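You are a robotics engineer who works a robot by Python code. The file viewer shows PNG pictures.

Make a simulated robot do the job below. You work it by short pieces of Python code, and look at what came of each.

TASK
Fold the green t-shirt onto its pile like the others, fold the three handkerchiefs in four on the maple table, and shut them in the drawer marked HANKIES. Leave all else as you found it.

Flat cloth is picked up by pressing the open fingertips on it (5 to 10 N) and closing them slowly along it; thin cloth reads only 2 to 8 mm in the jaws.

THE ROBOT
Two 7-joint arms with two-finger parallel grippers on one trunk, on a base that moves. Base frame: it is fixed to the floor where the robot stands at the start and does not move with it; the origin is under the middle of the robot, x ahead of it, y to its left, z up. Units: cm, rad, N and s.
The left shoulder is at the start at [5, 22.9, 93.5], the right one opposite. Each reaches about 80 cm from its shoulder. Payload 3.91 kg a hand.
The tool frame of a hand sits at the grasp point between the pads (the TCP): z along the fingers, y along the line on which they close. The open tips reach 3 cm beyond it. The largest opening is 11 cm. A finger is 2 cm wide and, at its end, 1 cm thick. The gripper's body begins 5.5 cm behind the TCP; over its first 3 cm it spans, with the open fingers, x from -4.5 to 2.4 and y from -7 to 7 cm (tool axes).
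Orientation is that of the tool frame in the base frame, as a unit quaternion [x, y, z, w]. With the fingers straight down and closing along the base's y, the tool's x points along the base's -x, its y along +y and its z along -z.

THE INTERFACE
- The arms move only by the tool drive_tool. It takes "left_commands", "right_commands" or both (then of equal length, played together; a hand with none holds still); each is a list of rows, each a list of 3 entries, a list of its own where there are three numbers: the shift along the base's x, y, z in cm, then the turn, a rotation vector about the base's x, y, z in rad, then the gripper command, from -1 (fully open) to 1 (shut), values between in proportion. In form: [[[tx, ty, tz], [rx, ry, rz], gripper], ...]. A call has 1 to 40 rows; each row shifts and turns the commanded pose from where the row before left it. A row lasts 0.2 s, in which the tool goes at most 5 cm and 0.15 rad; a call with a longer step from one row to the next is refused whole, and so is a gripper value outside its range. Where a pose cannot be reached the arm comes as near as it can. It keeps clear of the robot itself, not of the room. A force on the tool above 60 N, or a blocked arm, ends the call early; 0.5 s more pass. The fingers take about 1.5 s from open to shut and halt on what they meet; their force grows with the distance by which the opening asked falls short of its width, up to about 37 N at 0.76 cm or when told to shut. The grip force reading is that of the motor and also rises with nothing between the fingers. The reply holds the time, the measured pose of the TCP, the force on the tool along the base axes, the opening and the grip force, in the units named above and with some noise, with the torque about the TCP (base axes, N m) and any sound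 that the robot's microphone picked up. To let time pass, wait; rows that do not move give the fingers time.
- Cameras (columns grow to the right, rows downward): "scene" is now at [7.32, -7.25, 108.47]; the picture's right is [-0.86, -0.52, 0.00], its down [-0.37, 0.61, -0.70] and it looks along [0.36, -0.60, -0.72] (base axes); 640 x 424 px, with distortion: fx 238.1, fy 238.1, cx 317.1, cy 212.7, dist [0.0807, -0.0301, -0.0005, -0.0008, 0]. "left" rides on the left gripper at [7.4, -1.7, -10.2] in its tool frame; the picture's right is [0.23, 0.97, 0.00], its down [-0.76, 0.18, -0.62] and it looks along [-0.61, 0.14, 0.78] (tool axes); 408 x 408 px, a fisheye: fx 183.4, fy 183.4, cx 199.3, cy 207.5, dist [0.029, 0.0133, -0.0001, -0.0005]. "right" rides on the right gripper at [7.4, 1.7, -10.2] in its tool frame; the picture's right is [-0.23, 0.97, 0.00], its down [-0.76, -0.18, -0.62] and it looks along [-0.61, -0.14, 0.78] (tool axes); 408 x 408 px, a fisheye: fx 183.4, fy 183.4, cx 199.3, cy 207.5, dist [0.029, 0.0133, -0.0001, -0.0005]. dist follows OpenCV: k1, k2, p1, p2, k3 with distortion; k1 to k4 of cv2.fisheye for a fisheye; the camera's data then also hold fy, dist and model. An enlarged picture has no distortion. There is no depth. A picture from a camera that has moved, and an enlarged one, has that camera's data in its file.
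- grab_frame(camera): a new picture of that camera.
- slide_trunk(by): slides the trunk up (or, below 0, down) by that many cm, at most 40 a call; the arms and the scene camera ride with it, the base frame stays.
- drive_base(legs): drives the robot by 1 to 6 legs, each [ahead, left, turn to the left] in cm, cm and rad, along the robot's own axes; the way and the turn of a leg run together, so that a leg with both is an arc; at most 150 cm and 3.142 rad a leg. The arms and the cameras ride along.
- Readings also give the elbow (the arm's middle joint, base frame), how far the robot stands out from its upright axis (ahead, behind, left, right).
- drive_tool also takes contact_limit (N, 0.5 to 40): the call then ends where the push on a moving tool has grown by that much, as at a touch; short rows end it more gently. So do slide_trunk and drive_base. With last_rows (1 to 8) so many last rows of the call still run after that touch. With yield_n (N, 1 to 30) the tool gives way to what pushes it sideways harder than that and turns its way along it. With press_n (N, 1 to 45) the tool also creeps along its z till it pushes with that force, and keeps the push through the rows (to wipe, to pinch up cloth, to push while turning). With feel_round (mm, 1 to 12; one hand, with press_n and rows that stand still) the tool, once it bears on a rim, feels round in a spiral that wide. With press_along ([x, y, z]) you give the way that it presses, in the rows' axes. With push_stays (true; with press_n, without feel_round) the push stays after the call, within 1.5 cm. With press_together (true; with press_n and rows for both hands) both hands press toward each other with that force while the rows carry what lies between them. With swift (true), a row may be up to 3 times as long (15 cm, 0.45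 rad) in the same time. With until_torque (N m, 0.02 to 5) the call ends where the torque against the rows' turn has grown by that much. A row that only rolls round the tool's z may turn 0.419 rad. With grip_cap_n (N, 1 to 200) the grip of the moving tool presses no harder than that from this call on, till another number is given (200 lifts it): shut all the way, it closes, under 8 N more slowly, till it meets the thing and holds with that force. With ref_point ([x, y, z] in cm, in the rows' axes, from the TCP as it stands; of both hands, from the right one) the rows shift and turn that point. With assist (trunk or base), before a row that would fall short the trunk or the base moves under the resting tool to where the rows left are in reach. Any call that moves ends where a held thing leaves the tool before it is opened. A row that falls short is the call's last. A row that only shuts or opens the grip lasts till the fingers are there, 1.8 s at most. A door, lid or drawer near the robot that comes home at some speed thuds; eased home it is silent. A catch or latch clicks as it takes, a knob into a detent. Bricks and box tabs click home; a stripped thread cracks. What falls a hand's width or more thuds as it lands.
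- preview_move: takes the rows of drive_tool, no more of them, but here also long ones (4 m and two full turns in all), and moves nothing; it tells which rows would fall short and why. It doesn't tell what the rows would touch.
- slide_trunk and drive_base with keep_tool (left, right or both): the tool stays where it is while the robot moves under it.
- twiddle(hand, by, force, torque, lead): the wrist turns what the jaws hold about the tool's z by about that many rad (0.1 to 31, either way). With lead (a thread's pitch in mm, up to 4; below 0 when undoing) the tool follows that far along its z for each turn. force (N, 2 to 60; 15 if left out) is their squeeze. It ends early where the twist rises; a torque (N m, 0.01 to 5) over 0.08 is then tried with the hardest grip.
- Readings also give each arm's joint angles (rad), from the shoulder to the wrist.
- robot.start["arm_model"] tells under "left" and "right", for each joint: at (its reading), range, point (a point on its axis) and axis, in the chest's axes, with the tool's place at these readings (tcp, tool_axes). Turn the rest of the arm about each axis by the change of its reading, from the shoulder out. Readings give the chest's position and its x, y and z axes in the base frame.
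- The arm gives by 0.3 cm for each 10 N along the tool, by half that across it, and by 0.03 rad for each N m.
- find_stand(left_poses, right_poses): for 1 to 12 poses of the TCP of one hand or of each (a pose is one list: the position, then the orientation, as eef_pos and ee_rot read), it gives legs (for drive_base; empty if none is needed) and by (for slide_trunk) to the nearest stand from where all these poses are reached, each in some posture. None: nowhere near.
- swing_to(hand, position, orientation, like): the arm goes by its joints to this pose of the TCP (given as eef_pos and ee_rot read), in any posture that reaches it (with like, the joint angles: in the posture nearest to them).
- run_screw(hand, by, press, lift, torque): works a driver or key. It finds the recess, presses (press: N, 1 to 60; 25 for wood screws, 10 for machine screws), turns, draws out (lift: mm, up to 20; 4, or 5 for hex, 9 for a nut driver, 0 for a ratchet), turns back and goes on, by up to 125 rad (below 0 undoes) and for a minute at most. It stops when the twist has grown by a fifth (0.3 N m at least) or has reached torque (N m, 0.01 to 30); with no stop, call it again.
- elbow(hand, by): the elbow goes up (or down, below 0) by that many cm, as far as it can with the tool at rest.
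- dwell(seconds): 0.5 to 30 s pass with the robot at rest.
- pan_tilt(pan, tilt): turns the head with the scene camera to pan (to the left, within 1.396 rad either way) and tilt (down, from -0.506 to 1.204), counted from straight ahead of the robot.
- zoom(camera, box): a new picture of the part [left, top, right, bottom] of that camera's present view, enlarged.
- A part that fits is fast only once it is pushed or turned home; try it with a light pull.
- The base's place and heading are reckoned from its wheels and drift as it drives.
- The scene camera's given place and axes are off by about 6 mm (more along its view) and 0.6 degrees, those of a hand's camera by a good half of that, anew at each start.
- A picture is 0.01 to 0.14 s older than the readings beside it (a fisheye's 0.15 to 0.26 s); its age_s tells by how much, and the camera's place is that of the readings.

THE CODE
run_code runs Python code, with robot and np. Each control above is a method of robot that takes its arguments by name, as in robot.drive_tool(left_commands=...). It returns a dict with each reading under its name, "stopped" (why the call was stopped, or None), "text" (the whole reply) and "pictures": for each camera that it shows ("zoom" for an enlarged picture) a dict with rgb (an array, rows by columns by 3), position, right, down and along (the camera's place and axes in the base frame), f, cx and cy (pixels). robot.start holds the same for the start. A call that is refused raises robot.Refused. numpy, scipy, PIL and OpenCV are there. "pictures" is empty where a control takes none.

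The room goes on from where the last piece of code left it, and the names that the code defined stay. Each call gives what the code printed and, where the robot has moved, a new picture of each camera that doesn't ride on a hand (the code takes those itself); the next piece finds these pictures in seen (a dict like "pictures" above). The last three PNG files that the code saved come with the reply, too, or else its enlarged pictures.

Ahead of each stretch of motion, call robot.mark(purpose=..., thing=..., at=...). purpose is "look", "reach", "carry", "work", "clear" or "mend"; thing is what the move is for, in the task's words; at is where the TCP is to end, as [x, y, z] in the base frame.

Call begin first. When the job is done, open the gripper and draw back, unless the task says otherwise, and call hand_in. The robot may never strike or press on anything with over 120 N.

Request:
begin()

```text
The code runs in /workdir/runs/start0.
time: 0.0
left_eef_pos: [41.56, -2.83, 82.2]
left_ee_rot: [-0.002, 1.0, 0.0, -0.003]
left_contact_force: [0.0, 0.0, 0.0]
left_wrist_torque: [0.0, 0.0, 0.0]
left_finger_gap: 10.99
left_grip_force: 0.1
left_joint angles: [1.684, 0.175, -1.459, 1.595, 1.691, -1.7, 1.438]
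left_elbow: [35.69, 26.3, 97.2]
right_eef_pos: [28.5, -34.63, 81.32]
right_ee_rot: [-0.001, 1.0, 0.0, -0.004]
right_contact_force: [0.0, 0.0, 0.0]
right_wrist_torque: [0.0, 0.0, 0.0]
right_finger_gap: 10.99
right_grip_force: 0.1
right_joint angles: [0.377, 1.686, -0.147, 2.349, -1.328, 1.663, -2.386]
right_elbow: [5.6, -53.7, 97.2]
trunk travel left (down, up): [-15.5, 34.8]
robot x, y, heading: [0.16, -0.26, 0.003]
stands out: [46.0, 30.0, 31.0, 60.0]
chest position: [0.01, 0.01, 93.46]
chest axes: [[1.0, 0.0, 0.0], [0.0, 1.0, 0.0], [0.0, 0.0, 1.0]]
head pan, tilt: [-1.026, 0.798]
at 0 s; pictures: scene
```

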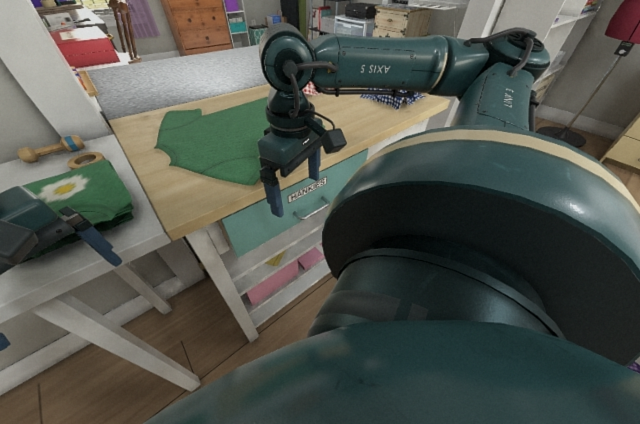

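```python
import numpy as np, cv2
from PIL import Image
print(robot.start.keys())
for k,v in robot.start.items():
    if k not in('pictures',): print(k, v)
for c in ['scene','left','right']:
    r=robot.grab_frame(camera=c)
    p=r['pictures'][c]
    print({k:v for k,v in p.items() if k!='rgb'})
    Image.fromarray(p['rgb']).resize((p['rgb'].shape[1]*2,p['rgb'].shape[0]*2),Image.LANCZOS).save(f'{c}.png')
```

```text
dict_keys(['stopped', 'text', 'time', 'left_eef_pos', 'left_ee_rot', 'left_contact_force', 'left_wrist_torque', 'left_finger_gap', 'left_grip_force', 'left_joint angles', 'left_elbow', 'right_eef_pos', 'right_ee_rot', 'right_contact_force', 'right_wrist_torque', 'right_finger_gap', 'right_grip_force', 'right_joint angles', 'right_elbow', 'trunk travel left (down, up)', 'robot x, y, heading', 'stands out', 'chest position', 'chest axes', 'head pan, tilt', 'pictures', 'arm_model'])
stopped None
text time: 0.0
left_eef_pos: [41.56, -2.83, 82.2]
left_ee_rot: [-0.002, 1.0, 0.0, -0.003]
left_contact_force: [0.0, 0.0, 0.0]
left_wrist_torque: [0.0, 0.0, 0.0]
left_finger_gap: 10.99
left_grip_force: 0.1
left_joint angles: [1.684, 0.175, -1.459, 1.595, 1.691, -1.7, 1.438]
left_elbow: [35.69, 26.3, 97.2]
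right_eef_pos: [28.5, -34.63, 81.32]
right_ee_rot: [-0.001, 1.0, 0.0, -0.004]
right_contact_force: [0.0, 0.0, 0.0]
right_wrist_torque: [0.0, 0.0, 0.0]
right_finger_gap: 10.99
right_grip_force: 0.1
right_joint angles: [0.377, 1.686, -0.147, 2.349, -1.328, 1.663, -2.386]
right_elbow: [5.6, -53.7, 97.2]
trunk travel left (down, up): [-15.5, 34.8]
robot x, y, heading: [0.16, -0.26, 0.003]
stands out: [46.0, 30.0, 31.0, 60.0]
chest position: [0.01, 0.01, 93.46]
chest axes: [[1.0, 0.0, 0.0], [0.0, 1.0, 0.0], [0.0, 0.0, 1.0]]
head pan, tilt: [-1.026, 0.798]
time 0.0
left_eef_pos [41.56, -2.83, 82.2]
left_ee_rot [-0.002, 1.0, 0.0, -0.003]
left_contact_force [0.0, 0.0, 0.0]
left_wrist_torque [0.0, 0.0, 0.0]
left_finger_gap 10.99
left_grip_force 0.1
left_joint angles [1.684, 0.175, -1.459, 1.595, 1.691, -1.7, 1.438]
left_elbow [35.69, 26.3, 97.2]
right_eef_pos [28.5, -34.63, 81.32]
right_ee_rot [-0.001, 1.0, 0.0, -0.004]
right_contact_force [0.0, 0.0, 0.0]
right_wrist_torque [0.0, 0.0, 0.0]
right_finger_gap 10.99
right_grip_force 0.1
right_joint angles [0.377, 1.686, -0.147, 2.349, -1.328, 1.663, -2.386]
right_elbow [5.6, -53.7, 97.2]
trunk travel left (down, up) [-15.5, 34.8]
robot x, y, heading [0.16, -0.26, 0.003]
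stands out [46.0, 30.0, 31.0, 60.0]
chest position [0.01, 0.01, 93.46]
chest axes [[1.0, 0.0, 0.0], [0.0, 1.0, 0.0], [0.0, 0.0, 1.0]]
head pan, tilt [-1.026, 0.798]
arm_model {'left': {'at': [1.68372, 0.17488, -1.45944, 1.59558, 1.69175, -1.6996, 1.43798], 'range': [[-1.15192, 2.96706], [-0.40143, 2.56563], [-2.56563, 2.56563], [0.03491, 2.51327], [-2.86234, 2.86234], [-2.00713, 2.00713], [-3.00197, 3.00197]], 'point': [[5.0, 16.46, 0.0], [5.0, 22.9, 0.0], [14.1, 24.52, 1.03], [35.65, 26.34, 3.7], [38.91, 17.2, 5.15], [41.67, -2.84, 7.74], [41.63, -2.84, 2.24]], 'axis': [[0.0, -1.0, 0.0], [-0.1127, 0.0, 0.9936], [-0.9785, -0.174, -0.111], [0.1313, -0.1094, -0.9853], [-0.135, 0.9827, -0.1271], [-0.9908, -0.1354, 0.0055], [0.0056, -0.0006, 1.0]], 'slides': [False, False, False, False, False, False, False], 'tcp': [41.56, -2.83, -11.26], 'tool_axes': [[-1.0, -0.003, 0.0056], [-0.003, 1.0, 0.0006], [-0.0056, 0.0006, -1.0]]}, 'right': {'at': [0.37612, 1.68581, -0.14731, 2.34852, -1.3275, 1.664, -2.38552], 'range': [[-1.15192, 2.96706], [-0.40143, 2.56563], [-2.56563, 2.56563], [0.03491, 2.51327], [-2.86234, 2.86234], [-2.00713, 2.00713], [-3.00197, 3.00197]], 'point': [[5.0, -16.46, 0.0], [5.0, -22.9, 0.0], [4.61, -32.14, 0.99], [5.64, -53.73, 3.76], [13.89, -48.59, 5.08], [28.64, -34.62, 6.86], [28.61, -34.62, 1.36]], 'axis': [[0.0, -1.0, 0.0], [-0.9301, 0.0, -0.3674], [-0.0422, -0.9934, 0.1067], [-0.2245, 0.1135, 0.9678], [0.7232, 0.685, 0.0874], [-0.6879, 0.7258, 0.0042], [-0.007, -0.0009, -1.0]], 'slides': [False, False, False, False, False, False, False], 'tcp': [28.51, -34.63, -12.14], 'tool_axes': [[-1.0, -0.0025, 0.007], [-0.0025, 1.0, -0.0009], [-0.007, -0.0009, -1.0]]}}
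{'position': array([  7.32,  -7.25, 108.47]), 'right': array([-0.8551, -0.5185,  0.    ]), 'down': array([-0.3712,  0.6121, -0.6982]), 'along': array([ 0.362 , -0.597 , -0.7159]), 'f': 238.1, 'cx': 317.1, 'cy': 212.7, 'fy': 238.1, 'dist': array([ 0.0807, -0.0301, -0.0005, -0.0008,  0.    ]), 'model': 'radial', 'age_s': 0.082}
{'position': array([34.32, -4.54, 92.41]), 'right': array([-0.2288,  0.9735,  0.0032]), 'down': array([0.7653, 0.1779, 0.6186]), 'along': array([ 0.6017,  0.144 , -0.7857]), 'f': 183.4, 'cx': 199.3, 'cy': 207.5, 'fy': 183.4, 'dist': array([ 0.029 ,  0.0133, -0.0001, -0.0005]), 'model': 'fisheye', 'age_s': 0.19}
{'position': array([ 21.2 , -33.  ,  91.51]), 'right': array([ 0.2258,  0.9741, -0.0015]), 'down': array([ 0.7666, -0.1767,  0.6173]), 'along': array([ 0.6012, -0.1406, -0.7867]), 'f': 183.4, 'cx': 199.3, 'cy': 207.5, 'fy': 183.4, 'dist': array([ 0.029 ,  0.0133, -0.0001, -0.0005]), 'model': 'fisheye', 'age_s': 0.213}
at 0 s; pictures: scene.png, left.png, right.png
```

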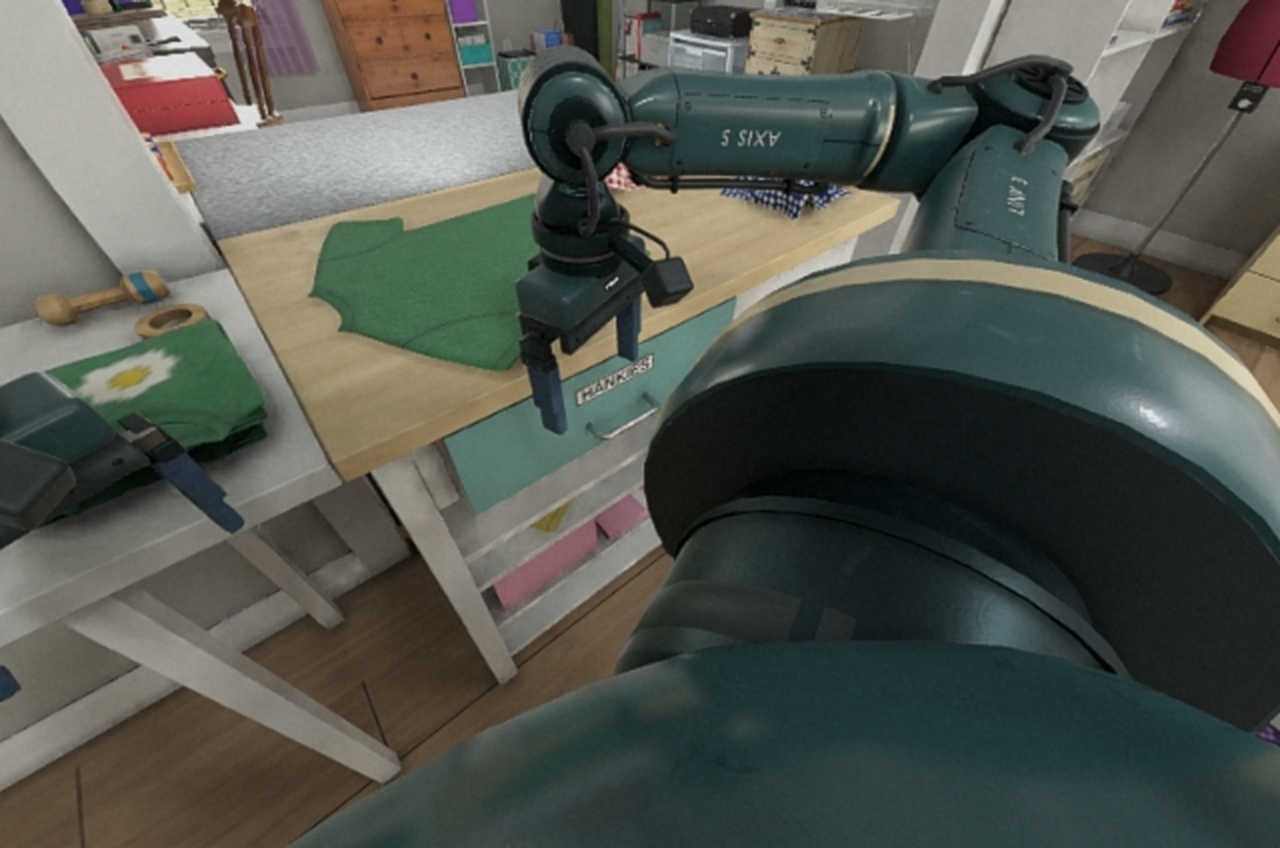

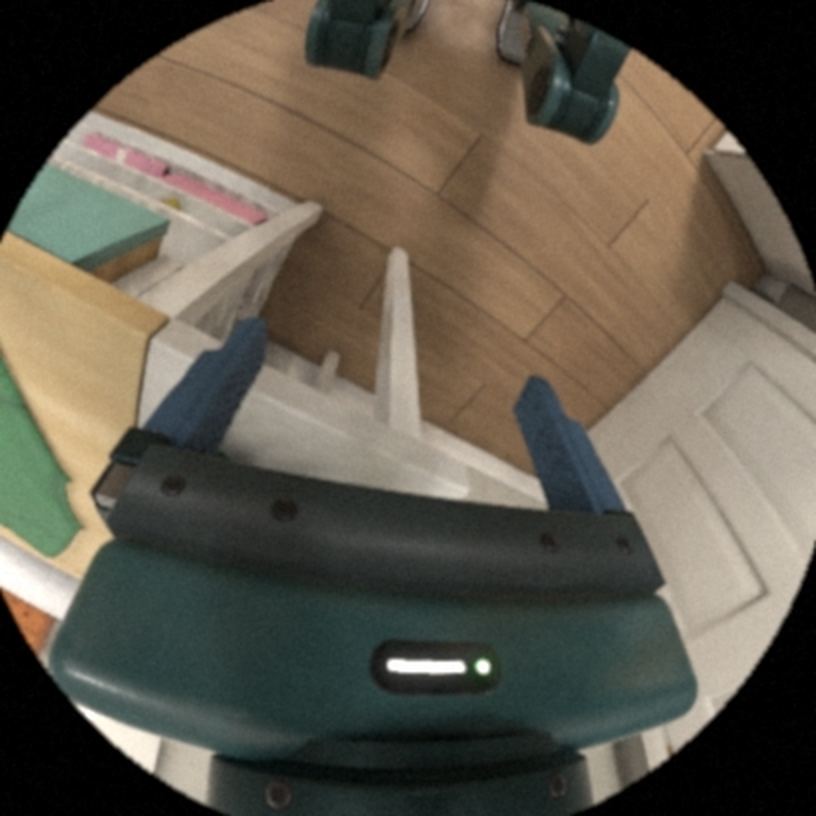

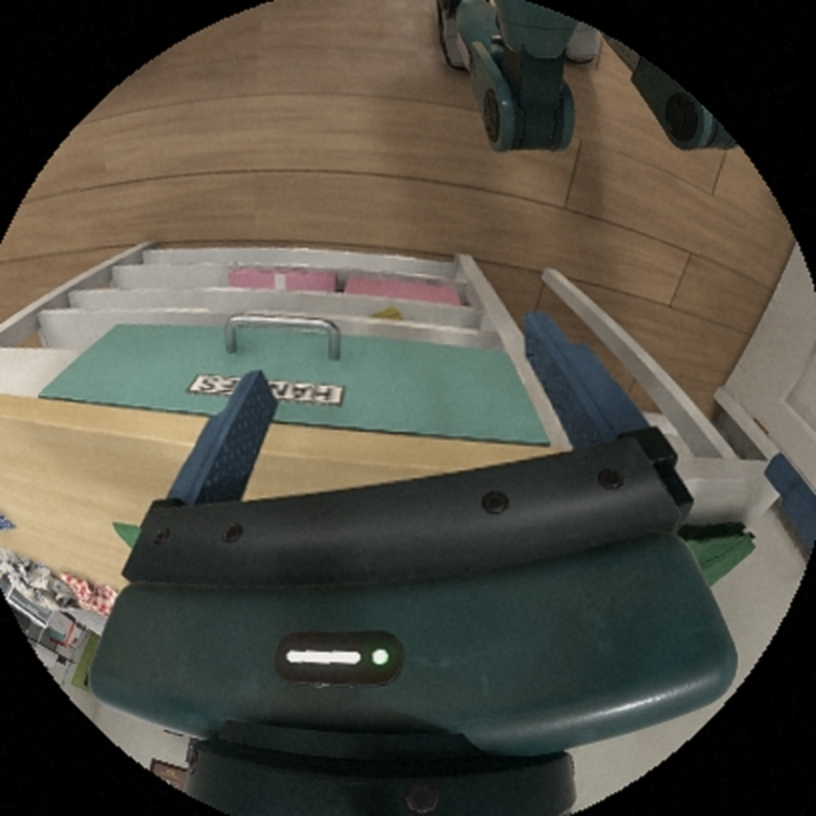

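```python
from scipy.spatial.transform import Rotation as Rot
from scipy.optimize import least_squares
np.set_printoptions(precision=2,suppress=True,linewidth=150)
def KD(p):
    K=np.array([[p['f'],0,p['cx']],[0,p.get('fy',p['f']),p['cy']],[0,0,1.]])
    return K,np.array(p.get('dist',np.zeros(5)),float)
def RM(p): return np.array([p['right'],p['down'],p['along']],float)
def ray(p,uv):
    K,D=KD(p); uv=np.array(uv,float).reshape(-1,1,2)
    if p.get('model')=='fisheye':
        xd=(uv[:,0,0]-p['cx'])/p['f']; yd=(uv[:,0,1]-p['cy'])/p.get('fy',p['f'])
        td=np.hypot(xd,yd); t=td.copy()
        for _ in range(30):
            t=t-(t*(1+D[0]*t**2+D[1]*t**4+D[2]*t**6+D[3]*t**8)-td)/(1+3*D[0]*t**2+5*D[1]*t**4+7*D[2]*t**6+9*D[3]*t**8)
        s=np.sin(t)/np.maximum(td,1e-9)
        d=np.stack([xd*s,yd*s,np.cos(t)],1)
    else:
        n=cv2.undistortPointsIter(uv,K,D,None,None,(cv2.TERM_CRITERIA_COUNT|cv2.TERM_CRITERIA_EPS,100,1e-9)).reshape(-1,2)
        d=np.c_[n,np.ones(len(n))]
    d=d@RM(p); return d/np.linalg.norm(d,axis=1,keepdims=True)
def onz(p,uv,z):
    d=ray(p,uv); o=np.array(p['position'],float)
    return o+d*((z-o[2])/d[:,2])[:,None]
def proj(p,X):
    X=np.array(X,float).reshape(-1,3); c=(X-np.array(p['position']))@RM(p).T
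    K,D=KD(p)
    if p.get('model')=='fisheye':
        r=np.hypot(c[:,0],c[:,1]); t=np.arctan2(r,c[:,2])
        td=t*(1+D[0]*t**2+D[1]*t**4+D[2]*t**6+D[3]*t**8)
        return np.stack([p['cx']+p['f']*td*c[:,0]/np.maximum(r,1e-9),p['cy']+p.get('fy',p['f'])*td*c[:,1]/np.maximum(r,1e-9)],1)
    z=np.maximum(c[:,2],1e-3); x=c[:,0]/z;y=c[:,1]/z; r2=x*x+y*y
    bad=(r2>3.2)&(np.abs(D).sum()>0)|(c[:,2]<=0)
    k=1+D[0]*r2+D[1]*r2**2+D[4]*r2**3
    xd=x*k+2*D[2]*x*y+D[3]*(r2+2*x*x); yd=y*k+D[2]*(r2+2*y*y)+2*D[3]*x*y
    o=np.stack([p['cx']+K[0,0]*xd,p['cy']+K[1,1]*yd],1); o[bad]=-1000
    return o
def tri(*obs):
    A=np.zeros((3,3));b=np.zeros(3); L=[]
    for p,uv in obs:
        d=ray(p,uv)[0];o=np.array(p['position'],float);M=np.eye(3)-np.outer(d,d);A+=M;b+=M@o;L.append((M,o))
    X=np.linalg.solve(A,b)
    return X,[round(float(np.linalg.norm(M@(X-o))),2) for M,o in L]
def grab(c): return robot.grab_frame(camera=c)['pictures'][c]
def save(p,name,s=2):
    im=p['rgb'] if isinstance(p,dict) else p
    Image.fromarray(im).resize((int(im.shape[1]*s),int(im.shape[0]*s)),Image.LANCZOS).save(name)
def zoom(c,box):
    r=robot.zoom(camera=c,box=list(box)); return r['pictures']['zoom']
S0,L0,R0=grab('scene'),grab('left'),grab('right')
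h=lambda u,v:((u-.5)/2,(v-.5)/2)
print('table corner',tri((S0,h(345,478)),(L0,h(168,318))))
print('drawer TL',tri((S0,h(444,440)),(R0,h(550,443))))
print('drawer BL',tri((S0,h(476,513)),(R0,h(505,350)),(L0,h(168,222))))
print('drawer TR',tri((S0,h(736,297)),(R0,h(39,397))))
print('leg foot',tri((S0,h(508,683)),(R0,h(465,256)),(L0,h(318,208))))
print('leg2 foot',tri((S0,h(390,778)),(R0,h(548,272)),(L0,h(398,250))))
z=zoom('scene',[0,60,330,280]); print({k:v for k,v in z.items() if k!='rgb'}, z['rgb'].shape); save(z,'z1.png',2)
```

```text
table corner (array([ 45.36, -17.52,  72.16]), [0.04, 0.04])
drawer TL (array([ 41.53, -25.83,  71.84]), [0.06, 0.06])
drawer BL (array([ 41.92, -26.17,  57.43]), [0.31, 0.71, 0.42])
drawer TR (array([ 26.36, -66.16,  72.85]), [0.13, 0.13])
leg foot (array([ 47.63, -21.7 ,  -4.38]), [0.12, 0.82, 0.72])
leg2 foot (array([54.96,  0.76, -3.39]), [0.58, 0.4, 0.41])
{'position': array([  7.32,  -7.25, 108.47]), 'right': array([-0.86, -0.52,  0.  ]), 'down': array([-0.37,  0.61, -0.7 ]), 'along': array([ 0.36, -0.6 , -0.72]), 'f': 466.7, 'cx': 604.7, 'cy': 291.1, 'age_s': 0.082} (422, 640, 3)
at 0 s; pictures: z1.png
```

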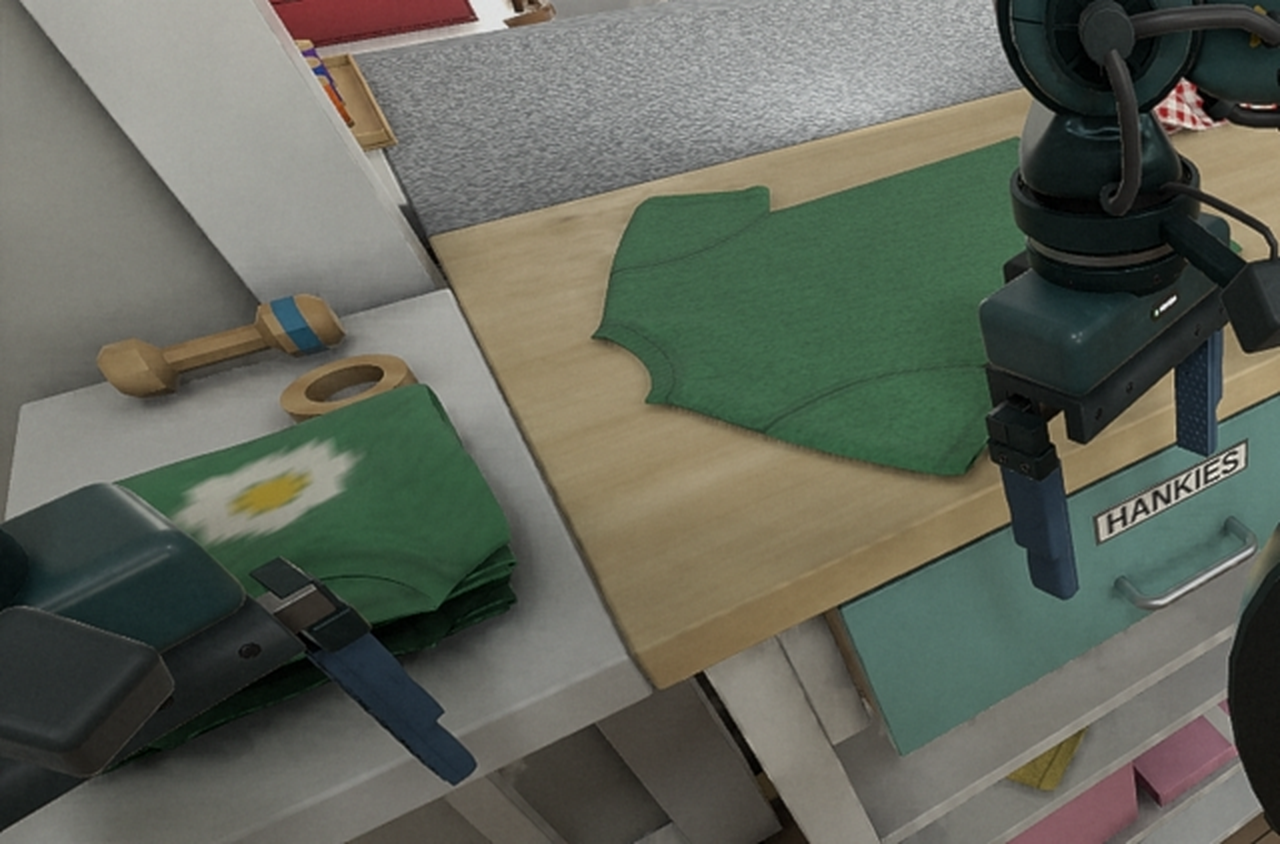

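```python
from PIL import ImageDraw
def ortho(p,z,xr,yr,s=8,frame=None,grid=10,name=None):
    # picture: up = +x(u), left = +y(v)
    xs=xr[1]-(np.arange(int((xr[1]-xr[0])*s))+.5)/s; ys=yr[1]-(np.arange(int((yr[1]-yr[0])*s))+.5)/s
    Y,X=np.meshgrid(ys,xs); P=np.stack([X.ravel(),Y.ravel(),np.full(X.size,z)],1)
    if frame is not None: P=frame(P)
    uv=proj(p,P).astype(np.float32)
    im=cv2.remap(p['rgb'],uv[:,0].reshape(X.shape),uv[:,1].reshape(X.shape),cv2.INTER_CUBIC)
    if name:
        I=Image.fromarray(im).convert('RGB'); d=ImageDraw.Draw(I,'RGBA')
        if grid:
            for x in np.arange(np.ceil(xr[0]/grid)*grid,xr[1],grid):
                v=(xr[1]-x)*s; d.line([(0,v),(I.width,v)],fill=(255,255,0,70)); d.text((2,v),f'{x:g}',fill=(255,255,0,255))
            for y in np.arange(np.ceil(yr[0]/grid)*grid,yr[1],grid):
                u=(yr[1]-y)*s; d.line([(u,0),(u,I.height)],fill=(255,255,0,70)); d.text((u+2,2),f'{y:g}',fill=(255,255,0,255))
        I.save(name)
    return im
ortho(S0,75,(-20,120),(-140,30),7,name='o.png');
z=zoom('scene',[280,60,480,160]); save(z,'z1.png',2)
z=zoom('scene',[460,0,640,200]); save(z,'z2.png',1.5)
```

```text
at 0 s; pictures: o.png, z1.png, z2.png
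```

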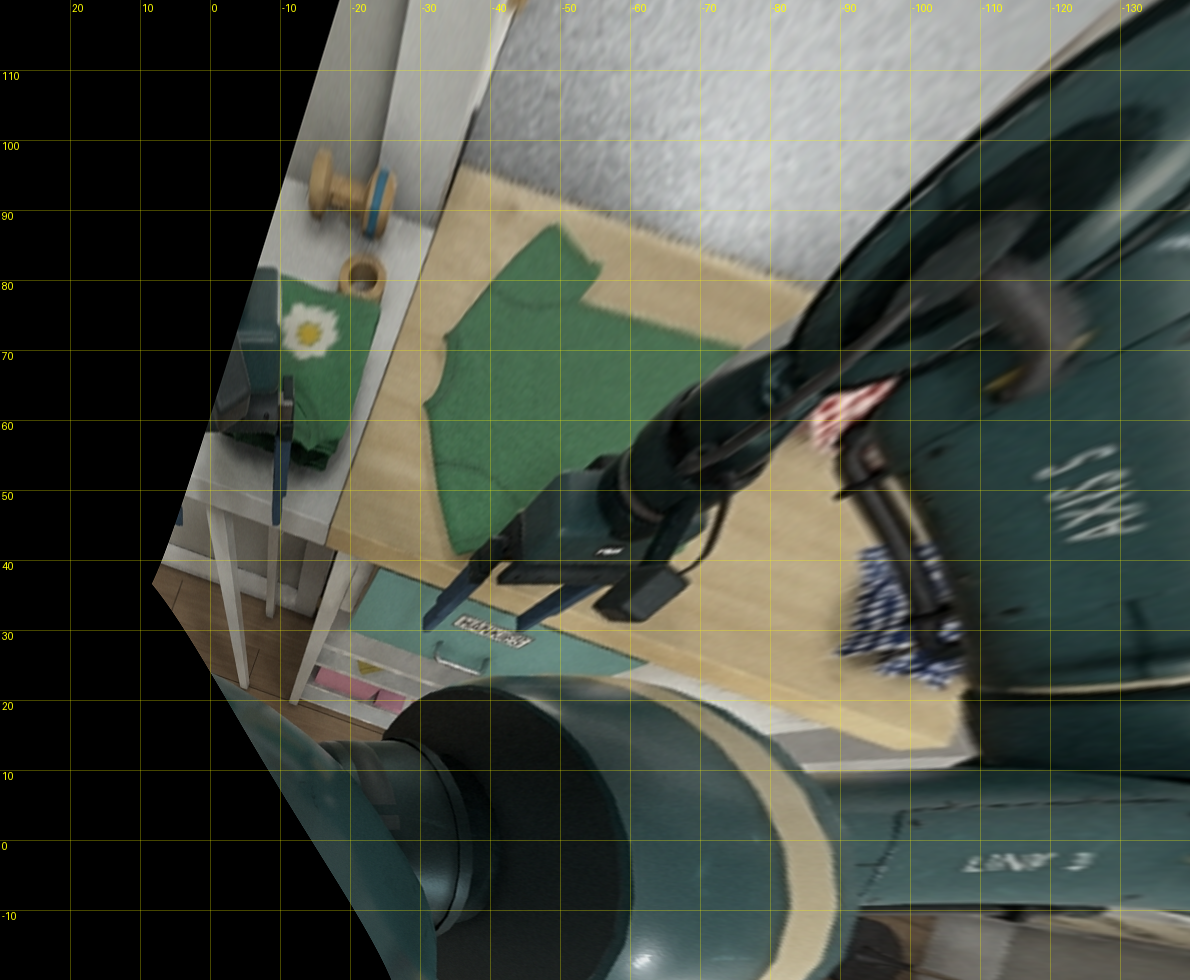

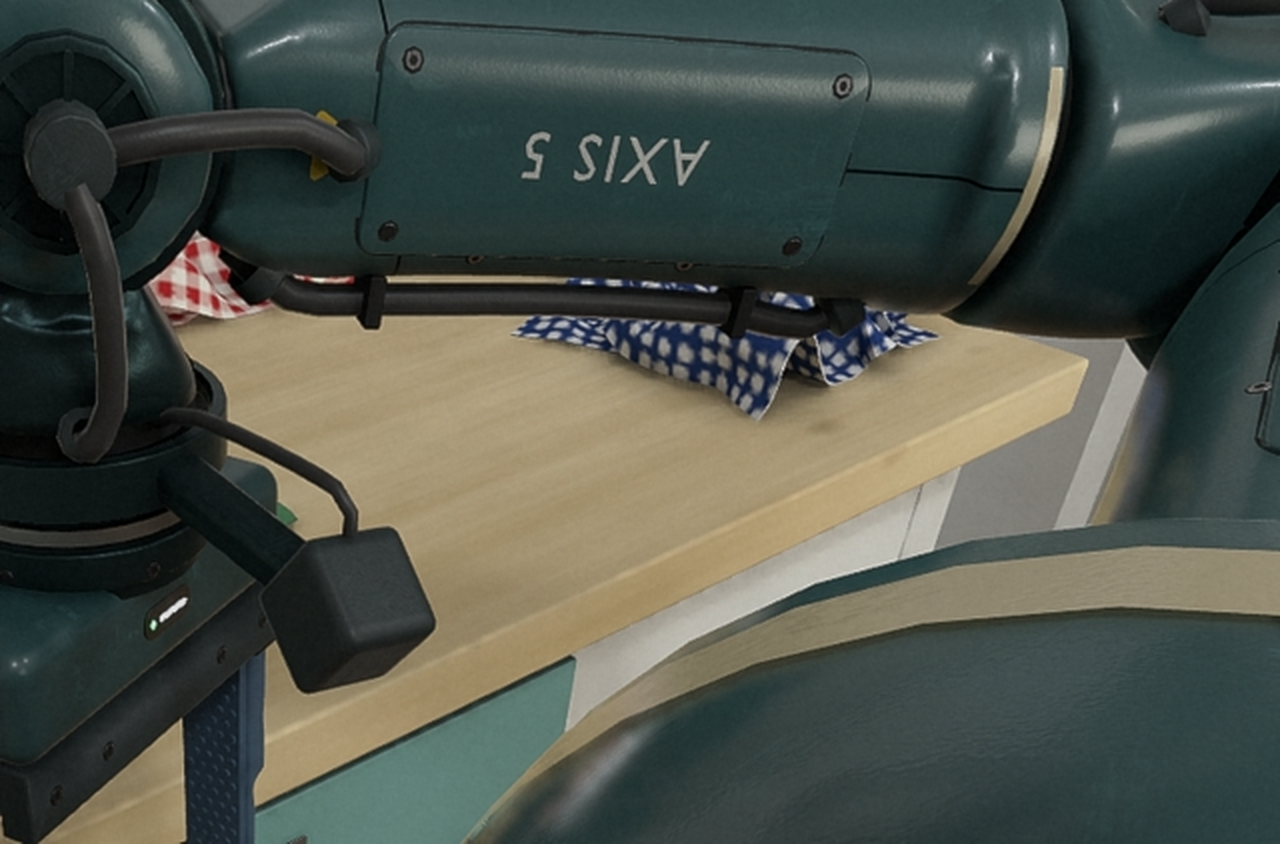

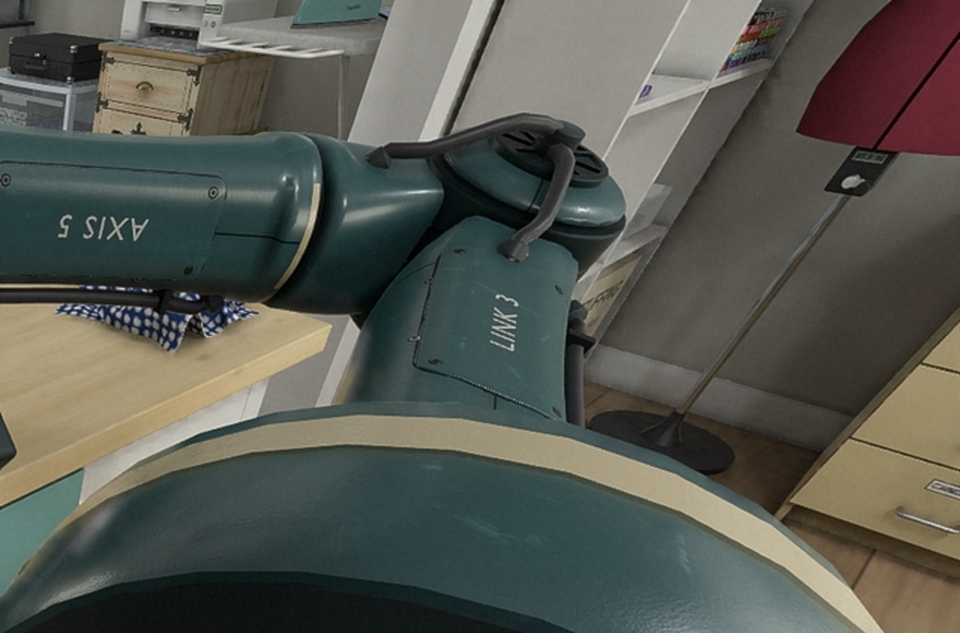

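```python
print(onz(S0,[(563,135),(603,158),(640,178),(545,113)],0))
print('knee', tri((L0,h(345,72)),(R0,h(530,150))), tri((L0,h(570,138)),(R0,h(700,148))))
TH=-0.35; O=np.array([44.5,-17.5,0.])
def Rz(a): return Rot.from_rotvec([0,0,a]).as_matrix()
def W(P): return np.array(P,float)@Rz(TH).T+O
def T(P): return (np.array(P,float)-O)@Rz(TH)
Rdown=np.array([[-1,0,0],[0,1,0],[0,0,-1.]]).T
def ori(yaw=0,pitch=0,roll=0):
    # table frame: yaw about z, then lean: pitch>0 fingers point away (+u), roll>0 fingers point left(+v)
    return Rz(TH)@Rot.from_rotvec([0,-pitch,0]).as_matrix()@Rot.from_rotvec([roll,0,0]).as_matrix()@Rz(yaw)@Rdown
def Q(R): return Rot.from_matrix(R).as_quat().tolist()
for u in (20,30,40,50):
  for pitch in (0,0.5):
    r=robot.find_stand(left_poses=[W([u,-15,78]).tolist()+Q(ori(0,pitch))],right_poses=[W([u,-50,78]).tolist()+Q(ori(0,pitch))])
    print(u,pitch,r['text'])
ortho(S0,75,(-15,65),(-110,40),8,frame=W,name='o.png');
```

```text
[[ -71.79 -288.97    0.  ]
 [ -95.33 -261.58    0.  ]
 [-114.21 -244.19    0.  ]
 [ -59.77 -333.01    0.  ]]
knee (array([ 21.92, -14.49,  36.04]), [0.36, 0.36]) (array([21.47, 19.71, 32.02]), [0.14, 0.14])
20 0 legs: [[7.5, -30.0, 0.0], [0.0, 0.0, -0.262]]
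by: 0.0
20 0.5 legs: [[7.5, -30.0, 0.0]]
by: 0.0
30 0 legs: [[7.5, -37.5, 0.0], [0.0, 0.0, -0.262]]
by: 0.0
30 0.5 legs: [[7.5, -37.5, 0.0], [0.0, 0.0, -0.262]]
by: 0.0
40 0 legs: None
by: None
40 0.5 legs: [[7.5, -37.5, 0.0], [0.0, 0.0, -0.262]]
by: 0.0
50 0 legs: None
by: None
50 0.5 legs: None
by: None
at 0 s; pictures: scene, o.png
```

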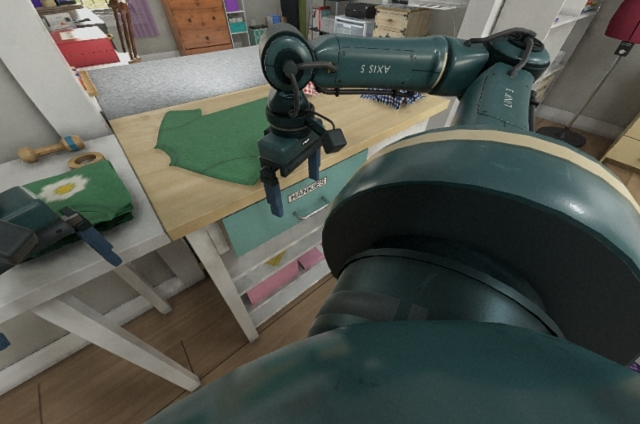

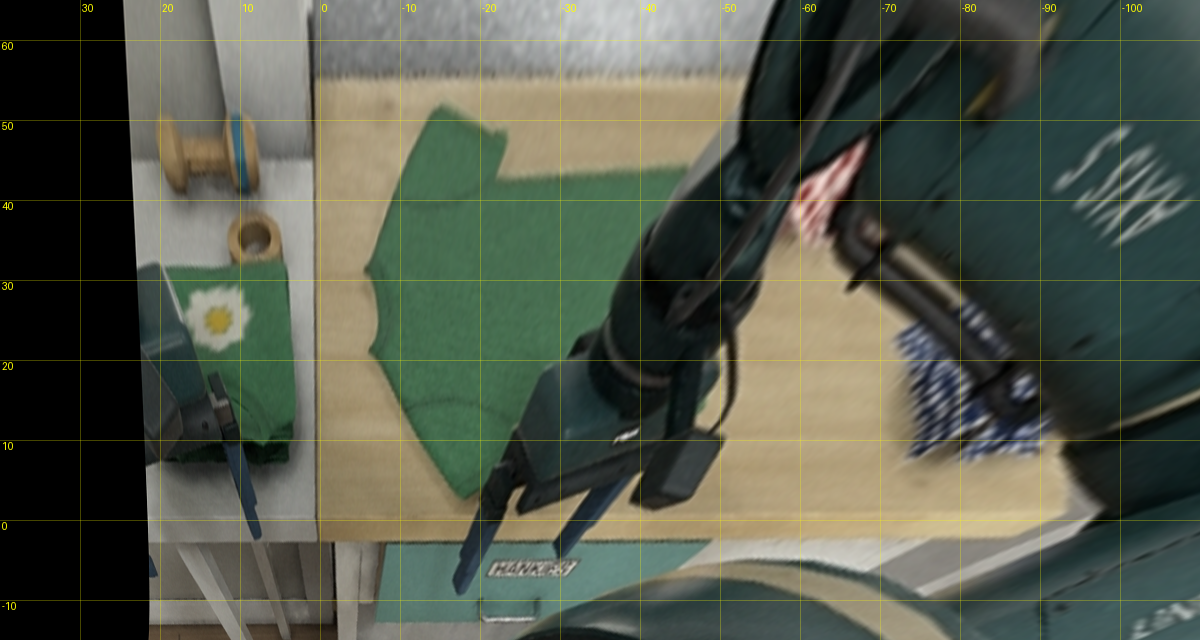

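```python
print(T(onz(L0,[h(592,430),h(730,290),h(710,150),h(760,280),h(540,478),h(398,250),h(318,208)],0)))
print(T(onz(R0,[h(716,392),h(790,250),h(465,256),h(150,243),h(548,272)],0)))
a=ortho(L0,0,(-120,80),(-150,120),2.2,frame=W,name='a.png',grid=20); b=ortho(R0,0,(-120,80),(-150,120),2.2,frame=W,name='b.png',grid=20)
Image.fromarray(np.hstack([np.array(Image.open('a.png')),np.array(Image.open('b.png'))])).save('o.png')
```

```text
[[ 13.94 111.27   0.  ]
 [-56.02 110.73   0.  ]
 [-75.56  69.09   0.  ]
 [-68.62 118.94   0.  ]
 [ 42.5  112.81   0.  ]
 [  3.15  19.97   0.  ]
 [  4.25  -2.3    0.  ]]
[[ 28.28 105.81   0.  ]
 [-31.33 107.4    0.  ]
 [  2.62  -3.81   0.  ]
 [  3.6  -88.83   0.  ]
 [  2.52  18.94   0.  ]]
at 0 s; pictures: a.png, b.png, o.png
```

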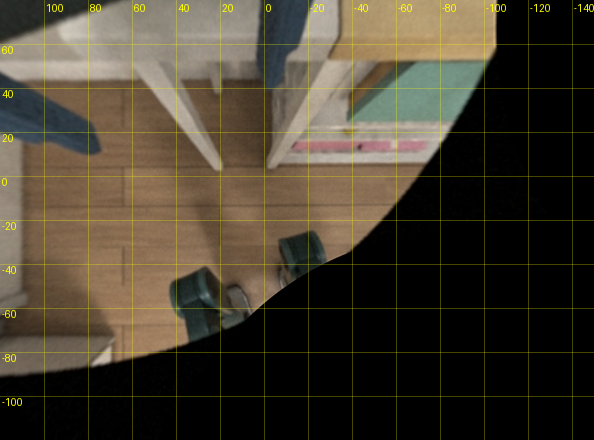

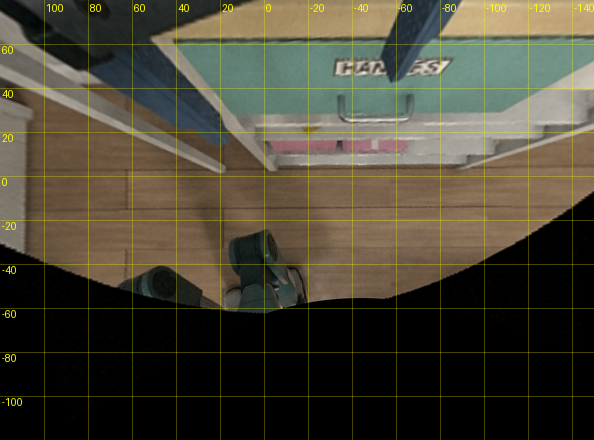

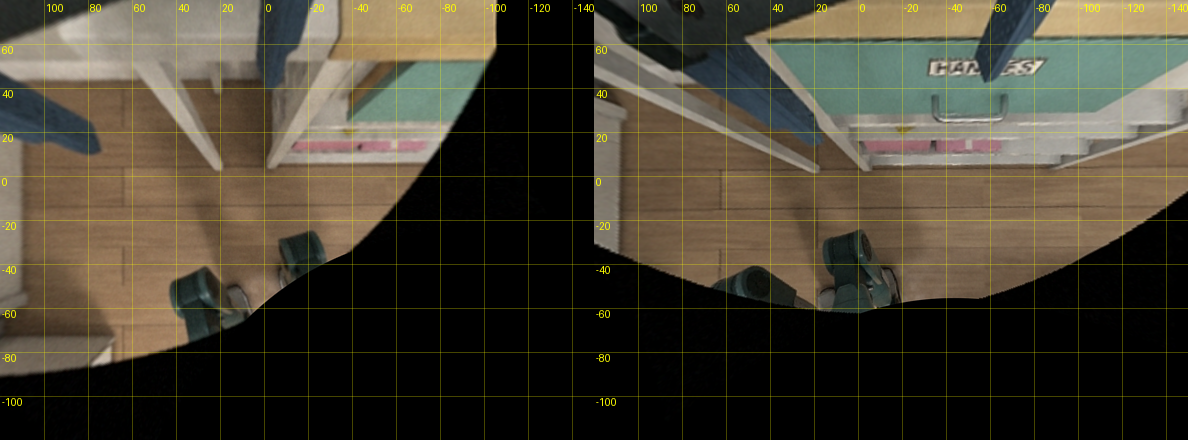

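```python
ST=dict(robot.start)
def upd(r,show=True):
    global ST
    for k,v in r.items():
        if k not in('pictures',): ST[k]=v
    if show: rep(r)
    return r
def pos(hd): return np.array(ST[hd+'_eef_pos'],float)
def rot(hd): return Rot.from_quat(ST[hd+'_ee_rot']).as_matrix()
def rep(r):
    s=f"t={r.get('time')} stop={r.get('stopped')} "
    for hd in('left','right'):
        s+=f"| {hd[0]} {T(pos(hd))} z={Rz(TH).T@rot(hd)[:,2]} F={np.array(ST[hd+'_contact_force'])@Rz(TH)} gap={ST[hd+'_finger_gap']} gf={ST[hd+'_grip_force']} "
    print(s)
    known=('time','left_','right_','trunk travel','robot x','stands out','chest','head pan')
    ex=[l for l in r['text'].split('\n') if not l.startswith(known)]
    if ex: print('   >>',ex)
def basepose():
    x,y,a=ST['robot x, y, heading']; return T([x,y,0])[:2],a-TH
def goto(u,v,a=0,**kw):
    x,y,hd=ST['robot x, y, heading']; d=(W([u,v,0])-np.array([x,y,0]))@Rz(hd)
    da=TH+a-hd
    # arc: displacement along own axes while turning
    if abs(da)>1e-3:
        M=np.array([[np.sin(da),-(1-np.cos(da))],[1-np.cos(da),np.sin(da)]])/da; d2=np.linalg.solve(M,d[:2])
    else: d2=d[:2]
    r=upd(robot.drive_base(legs=[[float(d2[0]),float(d2[1]),float(da)]],**kw)); print('base',basepose(),ST['stands out']); return r
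GR={'left':-1.,'right':-1.}
robot.mark(purpose='look',thing='green t-shirt and its pile',at=[30,32,104])
r=upd(robot.slide_trunk(by=22)); print(ST['stands out'],ST['chest position'],ST['trunk travel left (down, up)'])
n=10; d=(np.array([29,34,pos('left')[2]])-pos('left'))/n
rows=[[d.tolist(),[0,0,0],-1]]*n
print(robot.preview_move(left_commands=rows)['text'])
r=upd(robot.drive_tool(left_commands=rows)); print(ST['left_elbow'],ST['left_joint angles'])
r=goto(-36,-24)
r=upd(robot.pan_tilt(pan=0,tilt=0.85))
```

```text
t=3.3 stop=None | l [ -7.83  12.78 104.17] z=[-0.01 -0.   -1.  ] F=[0.06 0.13 0.  ] gap=10.99 gf=0.1 | r [ -9.14 -21.56 103.27] z=[-0.01 -0.   -1.  ] F=[-0.09 -0.03 -0.1 ] gap=10.99 gf=0.1 
[46.0, 30.0, 31.0, 60.0] [-0.02, -0.0, 115.43] [-37.5, 12.8]
every row is in reach
t=5.9 stop=None | l [-32.16  43.04 104.16] z=[-0. -0. -1.] F=[0.19 0.07 0.  ] gap=10.99 gf=0.0 | r [ -9.13 -21.57 103.31] z=[-0.01 -0.   -1.  ] F=[ 0.23 -0.34 -0.2 ] gap=10.99 gf=0.0 
   >> ["left joints allow a turn about the tool's z of: [3.665, -2.094]"]
[7.7, 53.77, 116.01] [1.588, 1.545, -1.274, 2.332, 1.799, -1.799, 0.817]
t=8.9 stop=None | l [ -7.26   9.55 104.21] z=[-0.01 -0.   -1.  ] F=[0.09 0.03 0.  ] gap=10.99 gf=0.0 | r [ -7.51 -59.04 103.35] z=[-0.01 -0.   -1.  ] F=[ 0.22 -0.03  0.2 ] gap=10.99 gf=0.0 
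base (array([-36.15, -24.33]), 0.0020000000000000018) [34.0, 30.0, 60.0, 60.0]
t=10.6 stop=None | l [ -7.29   9.5  104.23] z=[-0.01 -0.   -1.  ] F=[0.19 0.07 0.  ] gap=10.99 gf=0.1 | r [ -7.54 -59.09 103.34] z=[-0.01 -0.   -1.  ] F=[0.25 0.2  0.1 ] gap=10.99 gf=0.0
at 11 s; pictures: scene
```

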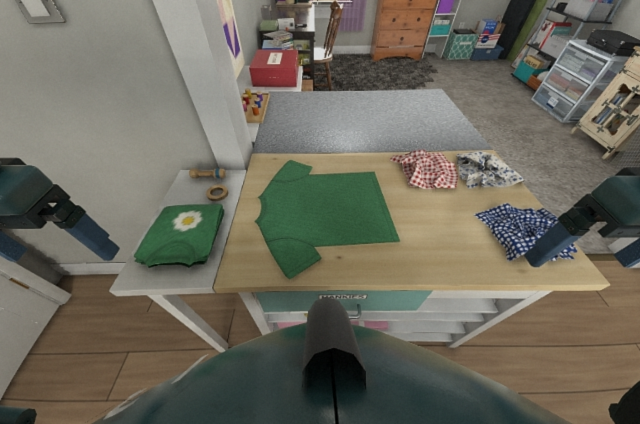

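```python
S1=grab('scene'); print({k:v for k,v in S1.items() if k!='rgb'}, T(S1['position']))
Zp=zoom('scene',[105,165,255,300]); save(Zp,'z1.png',2)
Zs=zoom('scene',[230,145,420,295]); save(Zs,'z2.png',2)
Zh=zoom('scene',[385,140,615,295]); save(Zh,'z3.png',2)
print(Zp['rgb'].shape,Zs['rgb'].shape,Zh['rgb'].shape)
```

```text
{'position': array([ 12.55, -31.97, 129.97]), 'right': array([-0.34, -0.94,  0.  ]), 'down': array([-0.71,  0.26, -0.66]), 'along': array([ 0.62, -0.22, -0.75]), 'f': 238.1, 'cx': 317.1, 'cy': 212.7, 'fy': 238.1, 'dist': array([ 0.08, -0.03, -0.  , -0.  ,  0.  ]), 'model': 'radial', 'age_s': 0.096} [-25.05 -24.55 129.97]
(422, 640, 3) (422, 640, 3) (422, 640, 3)
at 11 s; pictures: z1.png, z2.png, z3.png
```

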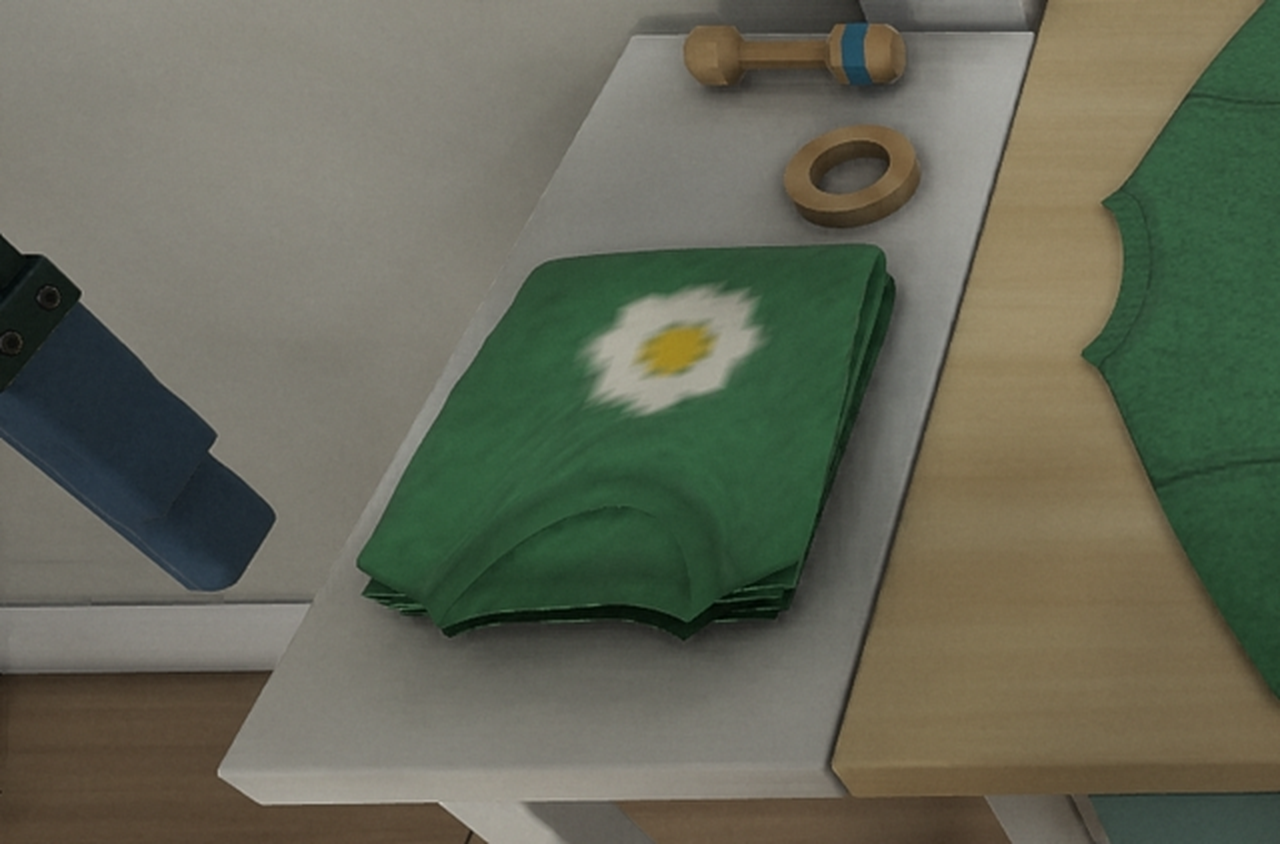

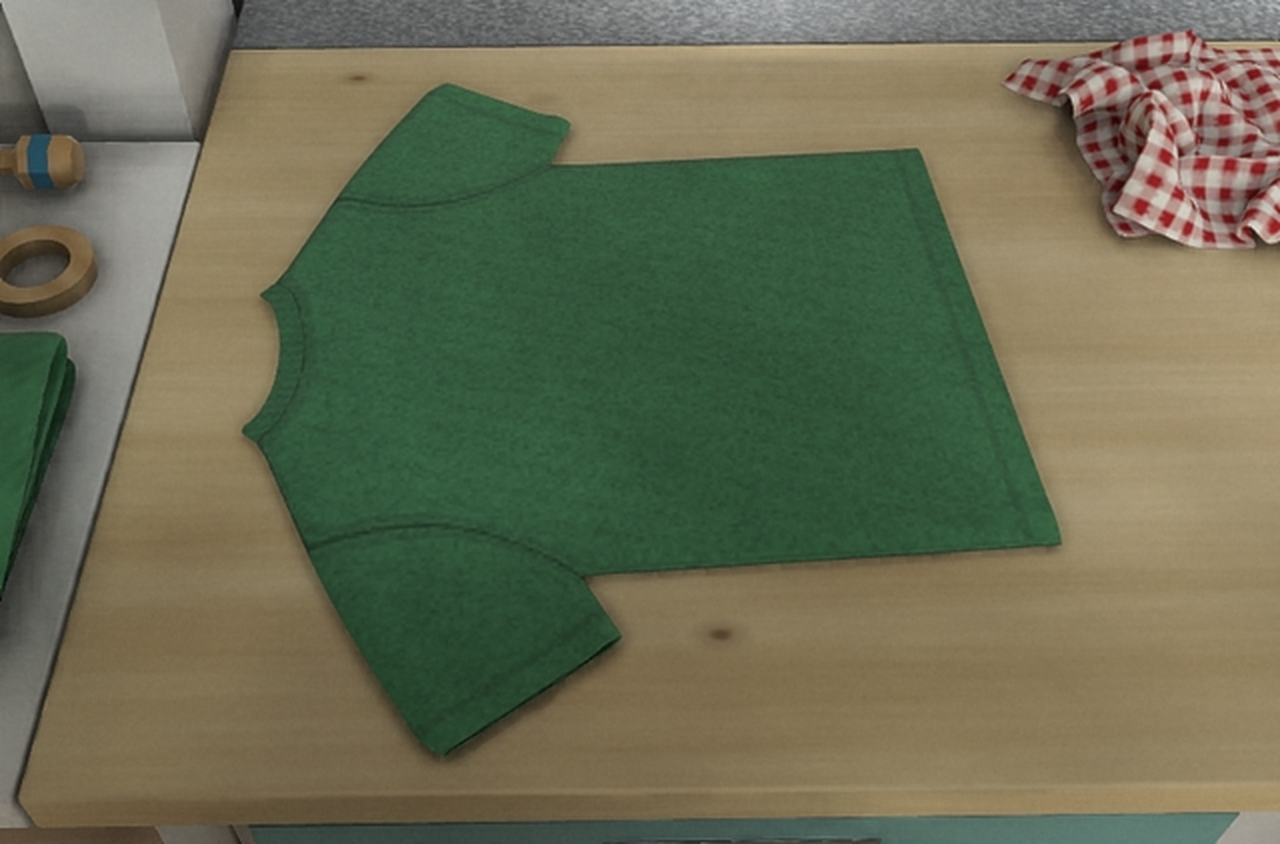

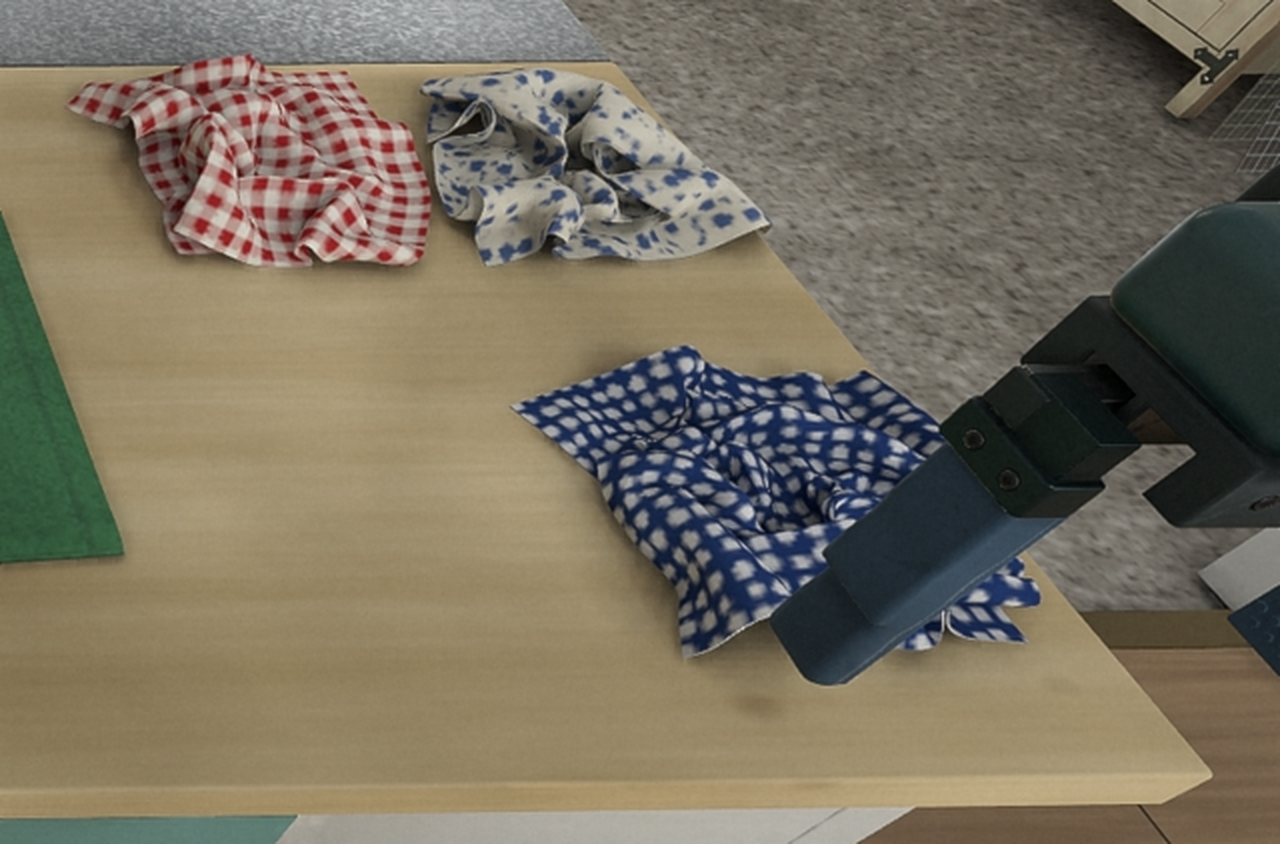

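```python
Z0=dict(S0); 
# points in first enlarged picture (camera data recomputed)
Za={'position':S0['position'],'right':S0['right'],'down':S0['down'],'along':S0['along'],'f':466.7,'cx':604.7,'cy':291.1}
for n,a,b in [('collar far',(593,337),(260,295)),('collar near',(646,402),(242,430)),('sleeve near',(965,476),(441,757)),('armpit far',(771,211),(551,166)),('table far left',(429,236),(231,49)),('white far right',(450,290),(199,142))]:
    X,e=tri((Za,h(*a)),(Zs,h(*b))); print(n,T(X),e)
for n,a,b in [('pile far right',(428,385),(878,246)),('pile near right',(508,540),(797,567)),('pile collar R',(438,608),(692,622)),('pile bottom nr',(515,600),(780,616)),('yellow',(270,493),(677,349))]:
    X,e=tri((Za,h(*a)),(Zp,h(*b))); print(n,T(X),e)
ortho(S1,75,(-10,62),(-100,35),9,frame=W,name='o.png',grid=5);
ortho(Zs,75,(-2,58),(-60,2),16,frame=W,name='a.png',grid=5);
ortho(Zp,78,(0,42),(-3,30),22,frame=W,name='b.png',grid=5);
```

```text
collar far [28.83 -5.47 76.09] [0.02, 0.02]
collar near [19.18 -6.07 75.96] [0.06, 0.06]
sleeve near [  1.26 -17.74  75.73] [0.07, 0.07]
armpit far [ 40.3  -21.54  75.97] [0.02, 0.02]
table far left [52.55  0.47 75.93] [0.05, 0.05]
white far right [42.92  0.79 75.63] [0.08, 0.08]
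pile far right [22.8   3.23 79.21] [0.06, 0.06]
pile near right [ 5.97  2.23 79.09] [0.25, 0.25]
pile collar R [ 3.72  5.63 78.73] [0.19, 0.19]
pile bottom nr [ 5.19  3.43 76.56] [0.14, 0.14]
yellow [16.72 10.53 79.25] [0.12, 0.12]
at 11 s; pictures: o.png, a.png, b.png
```

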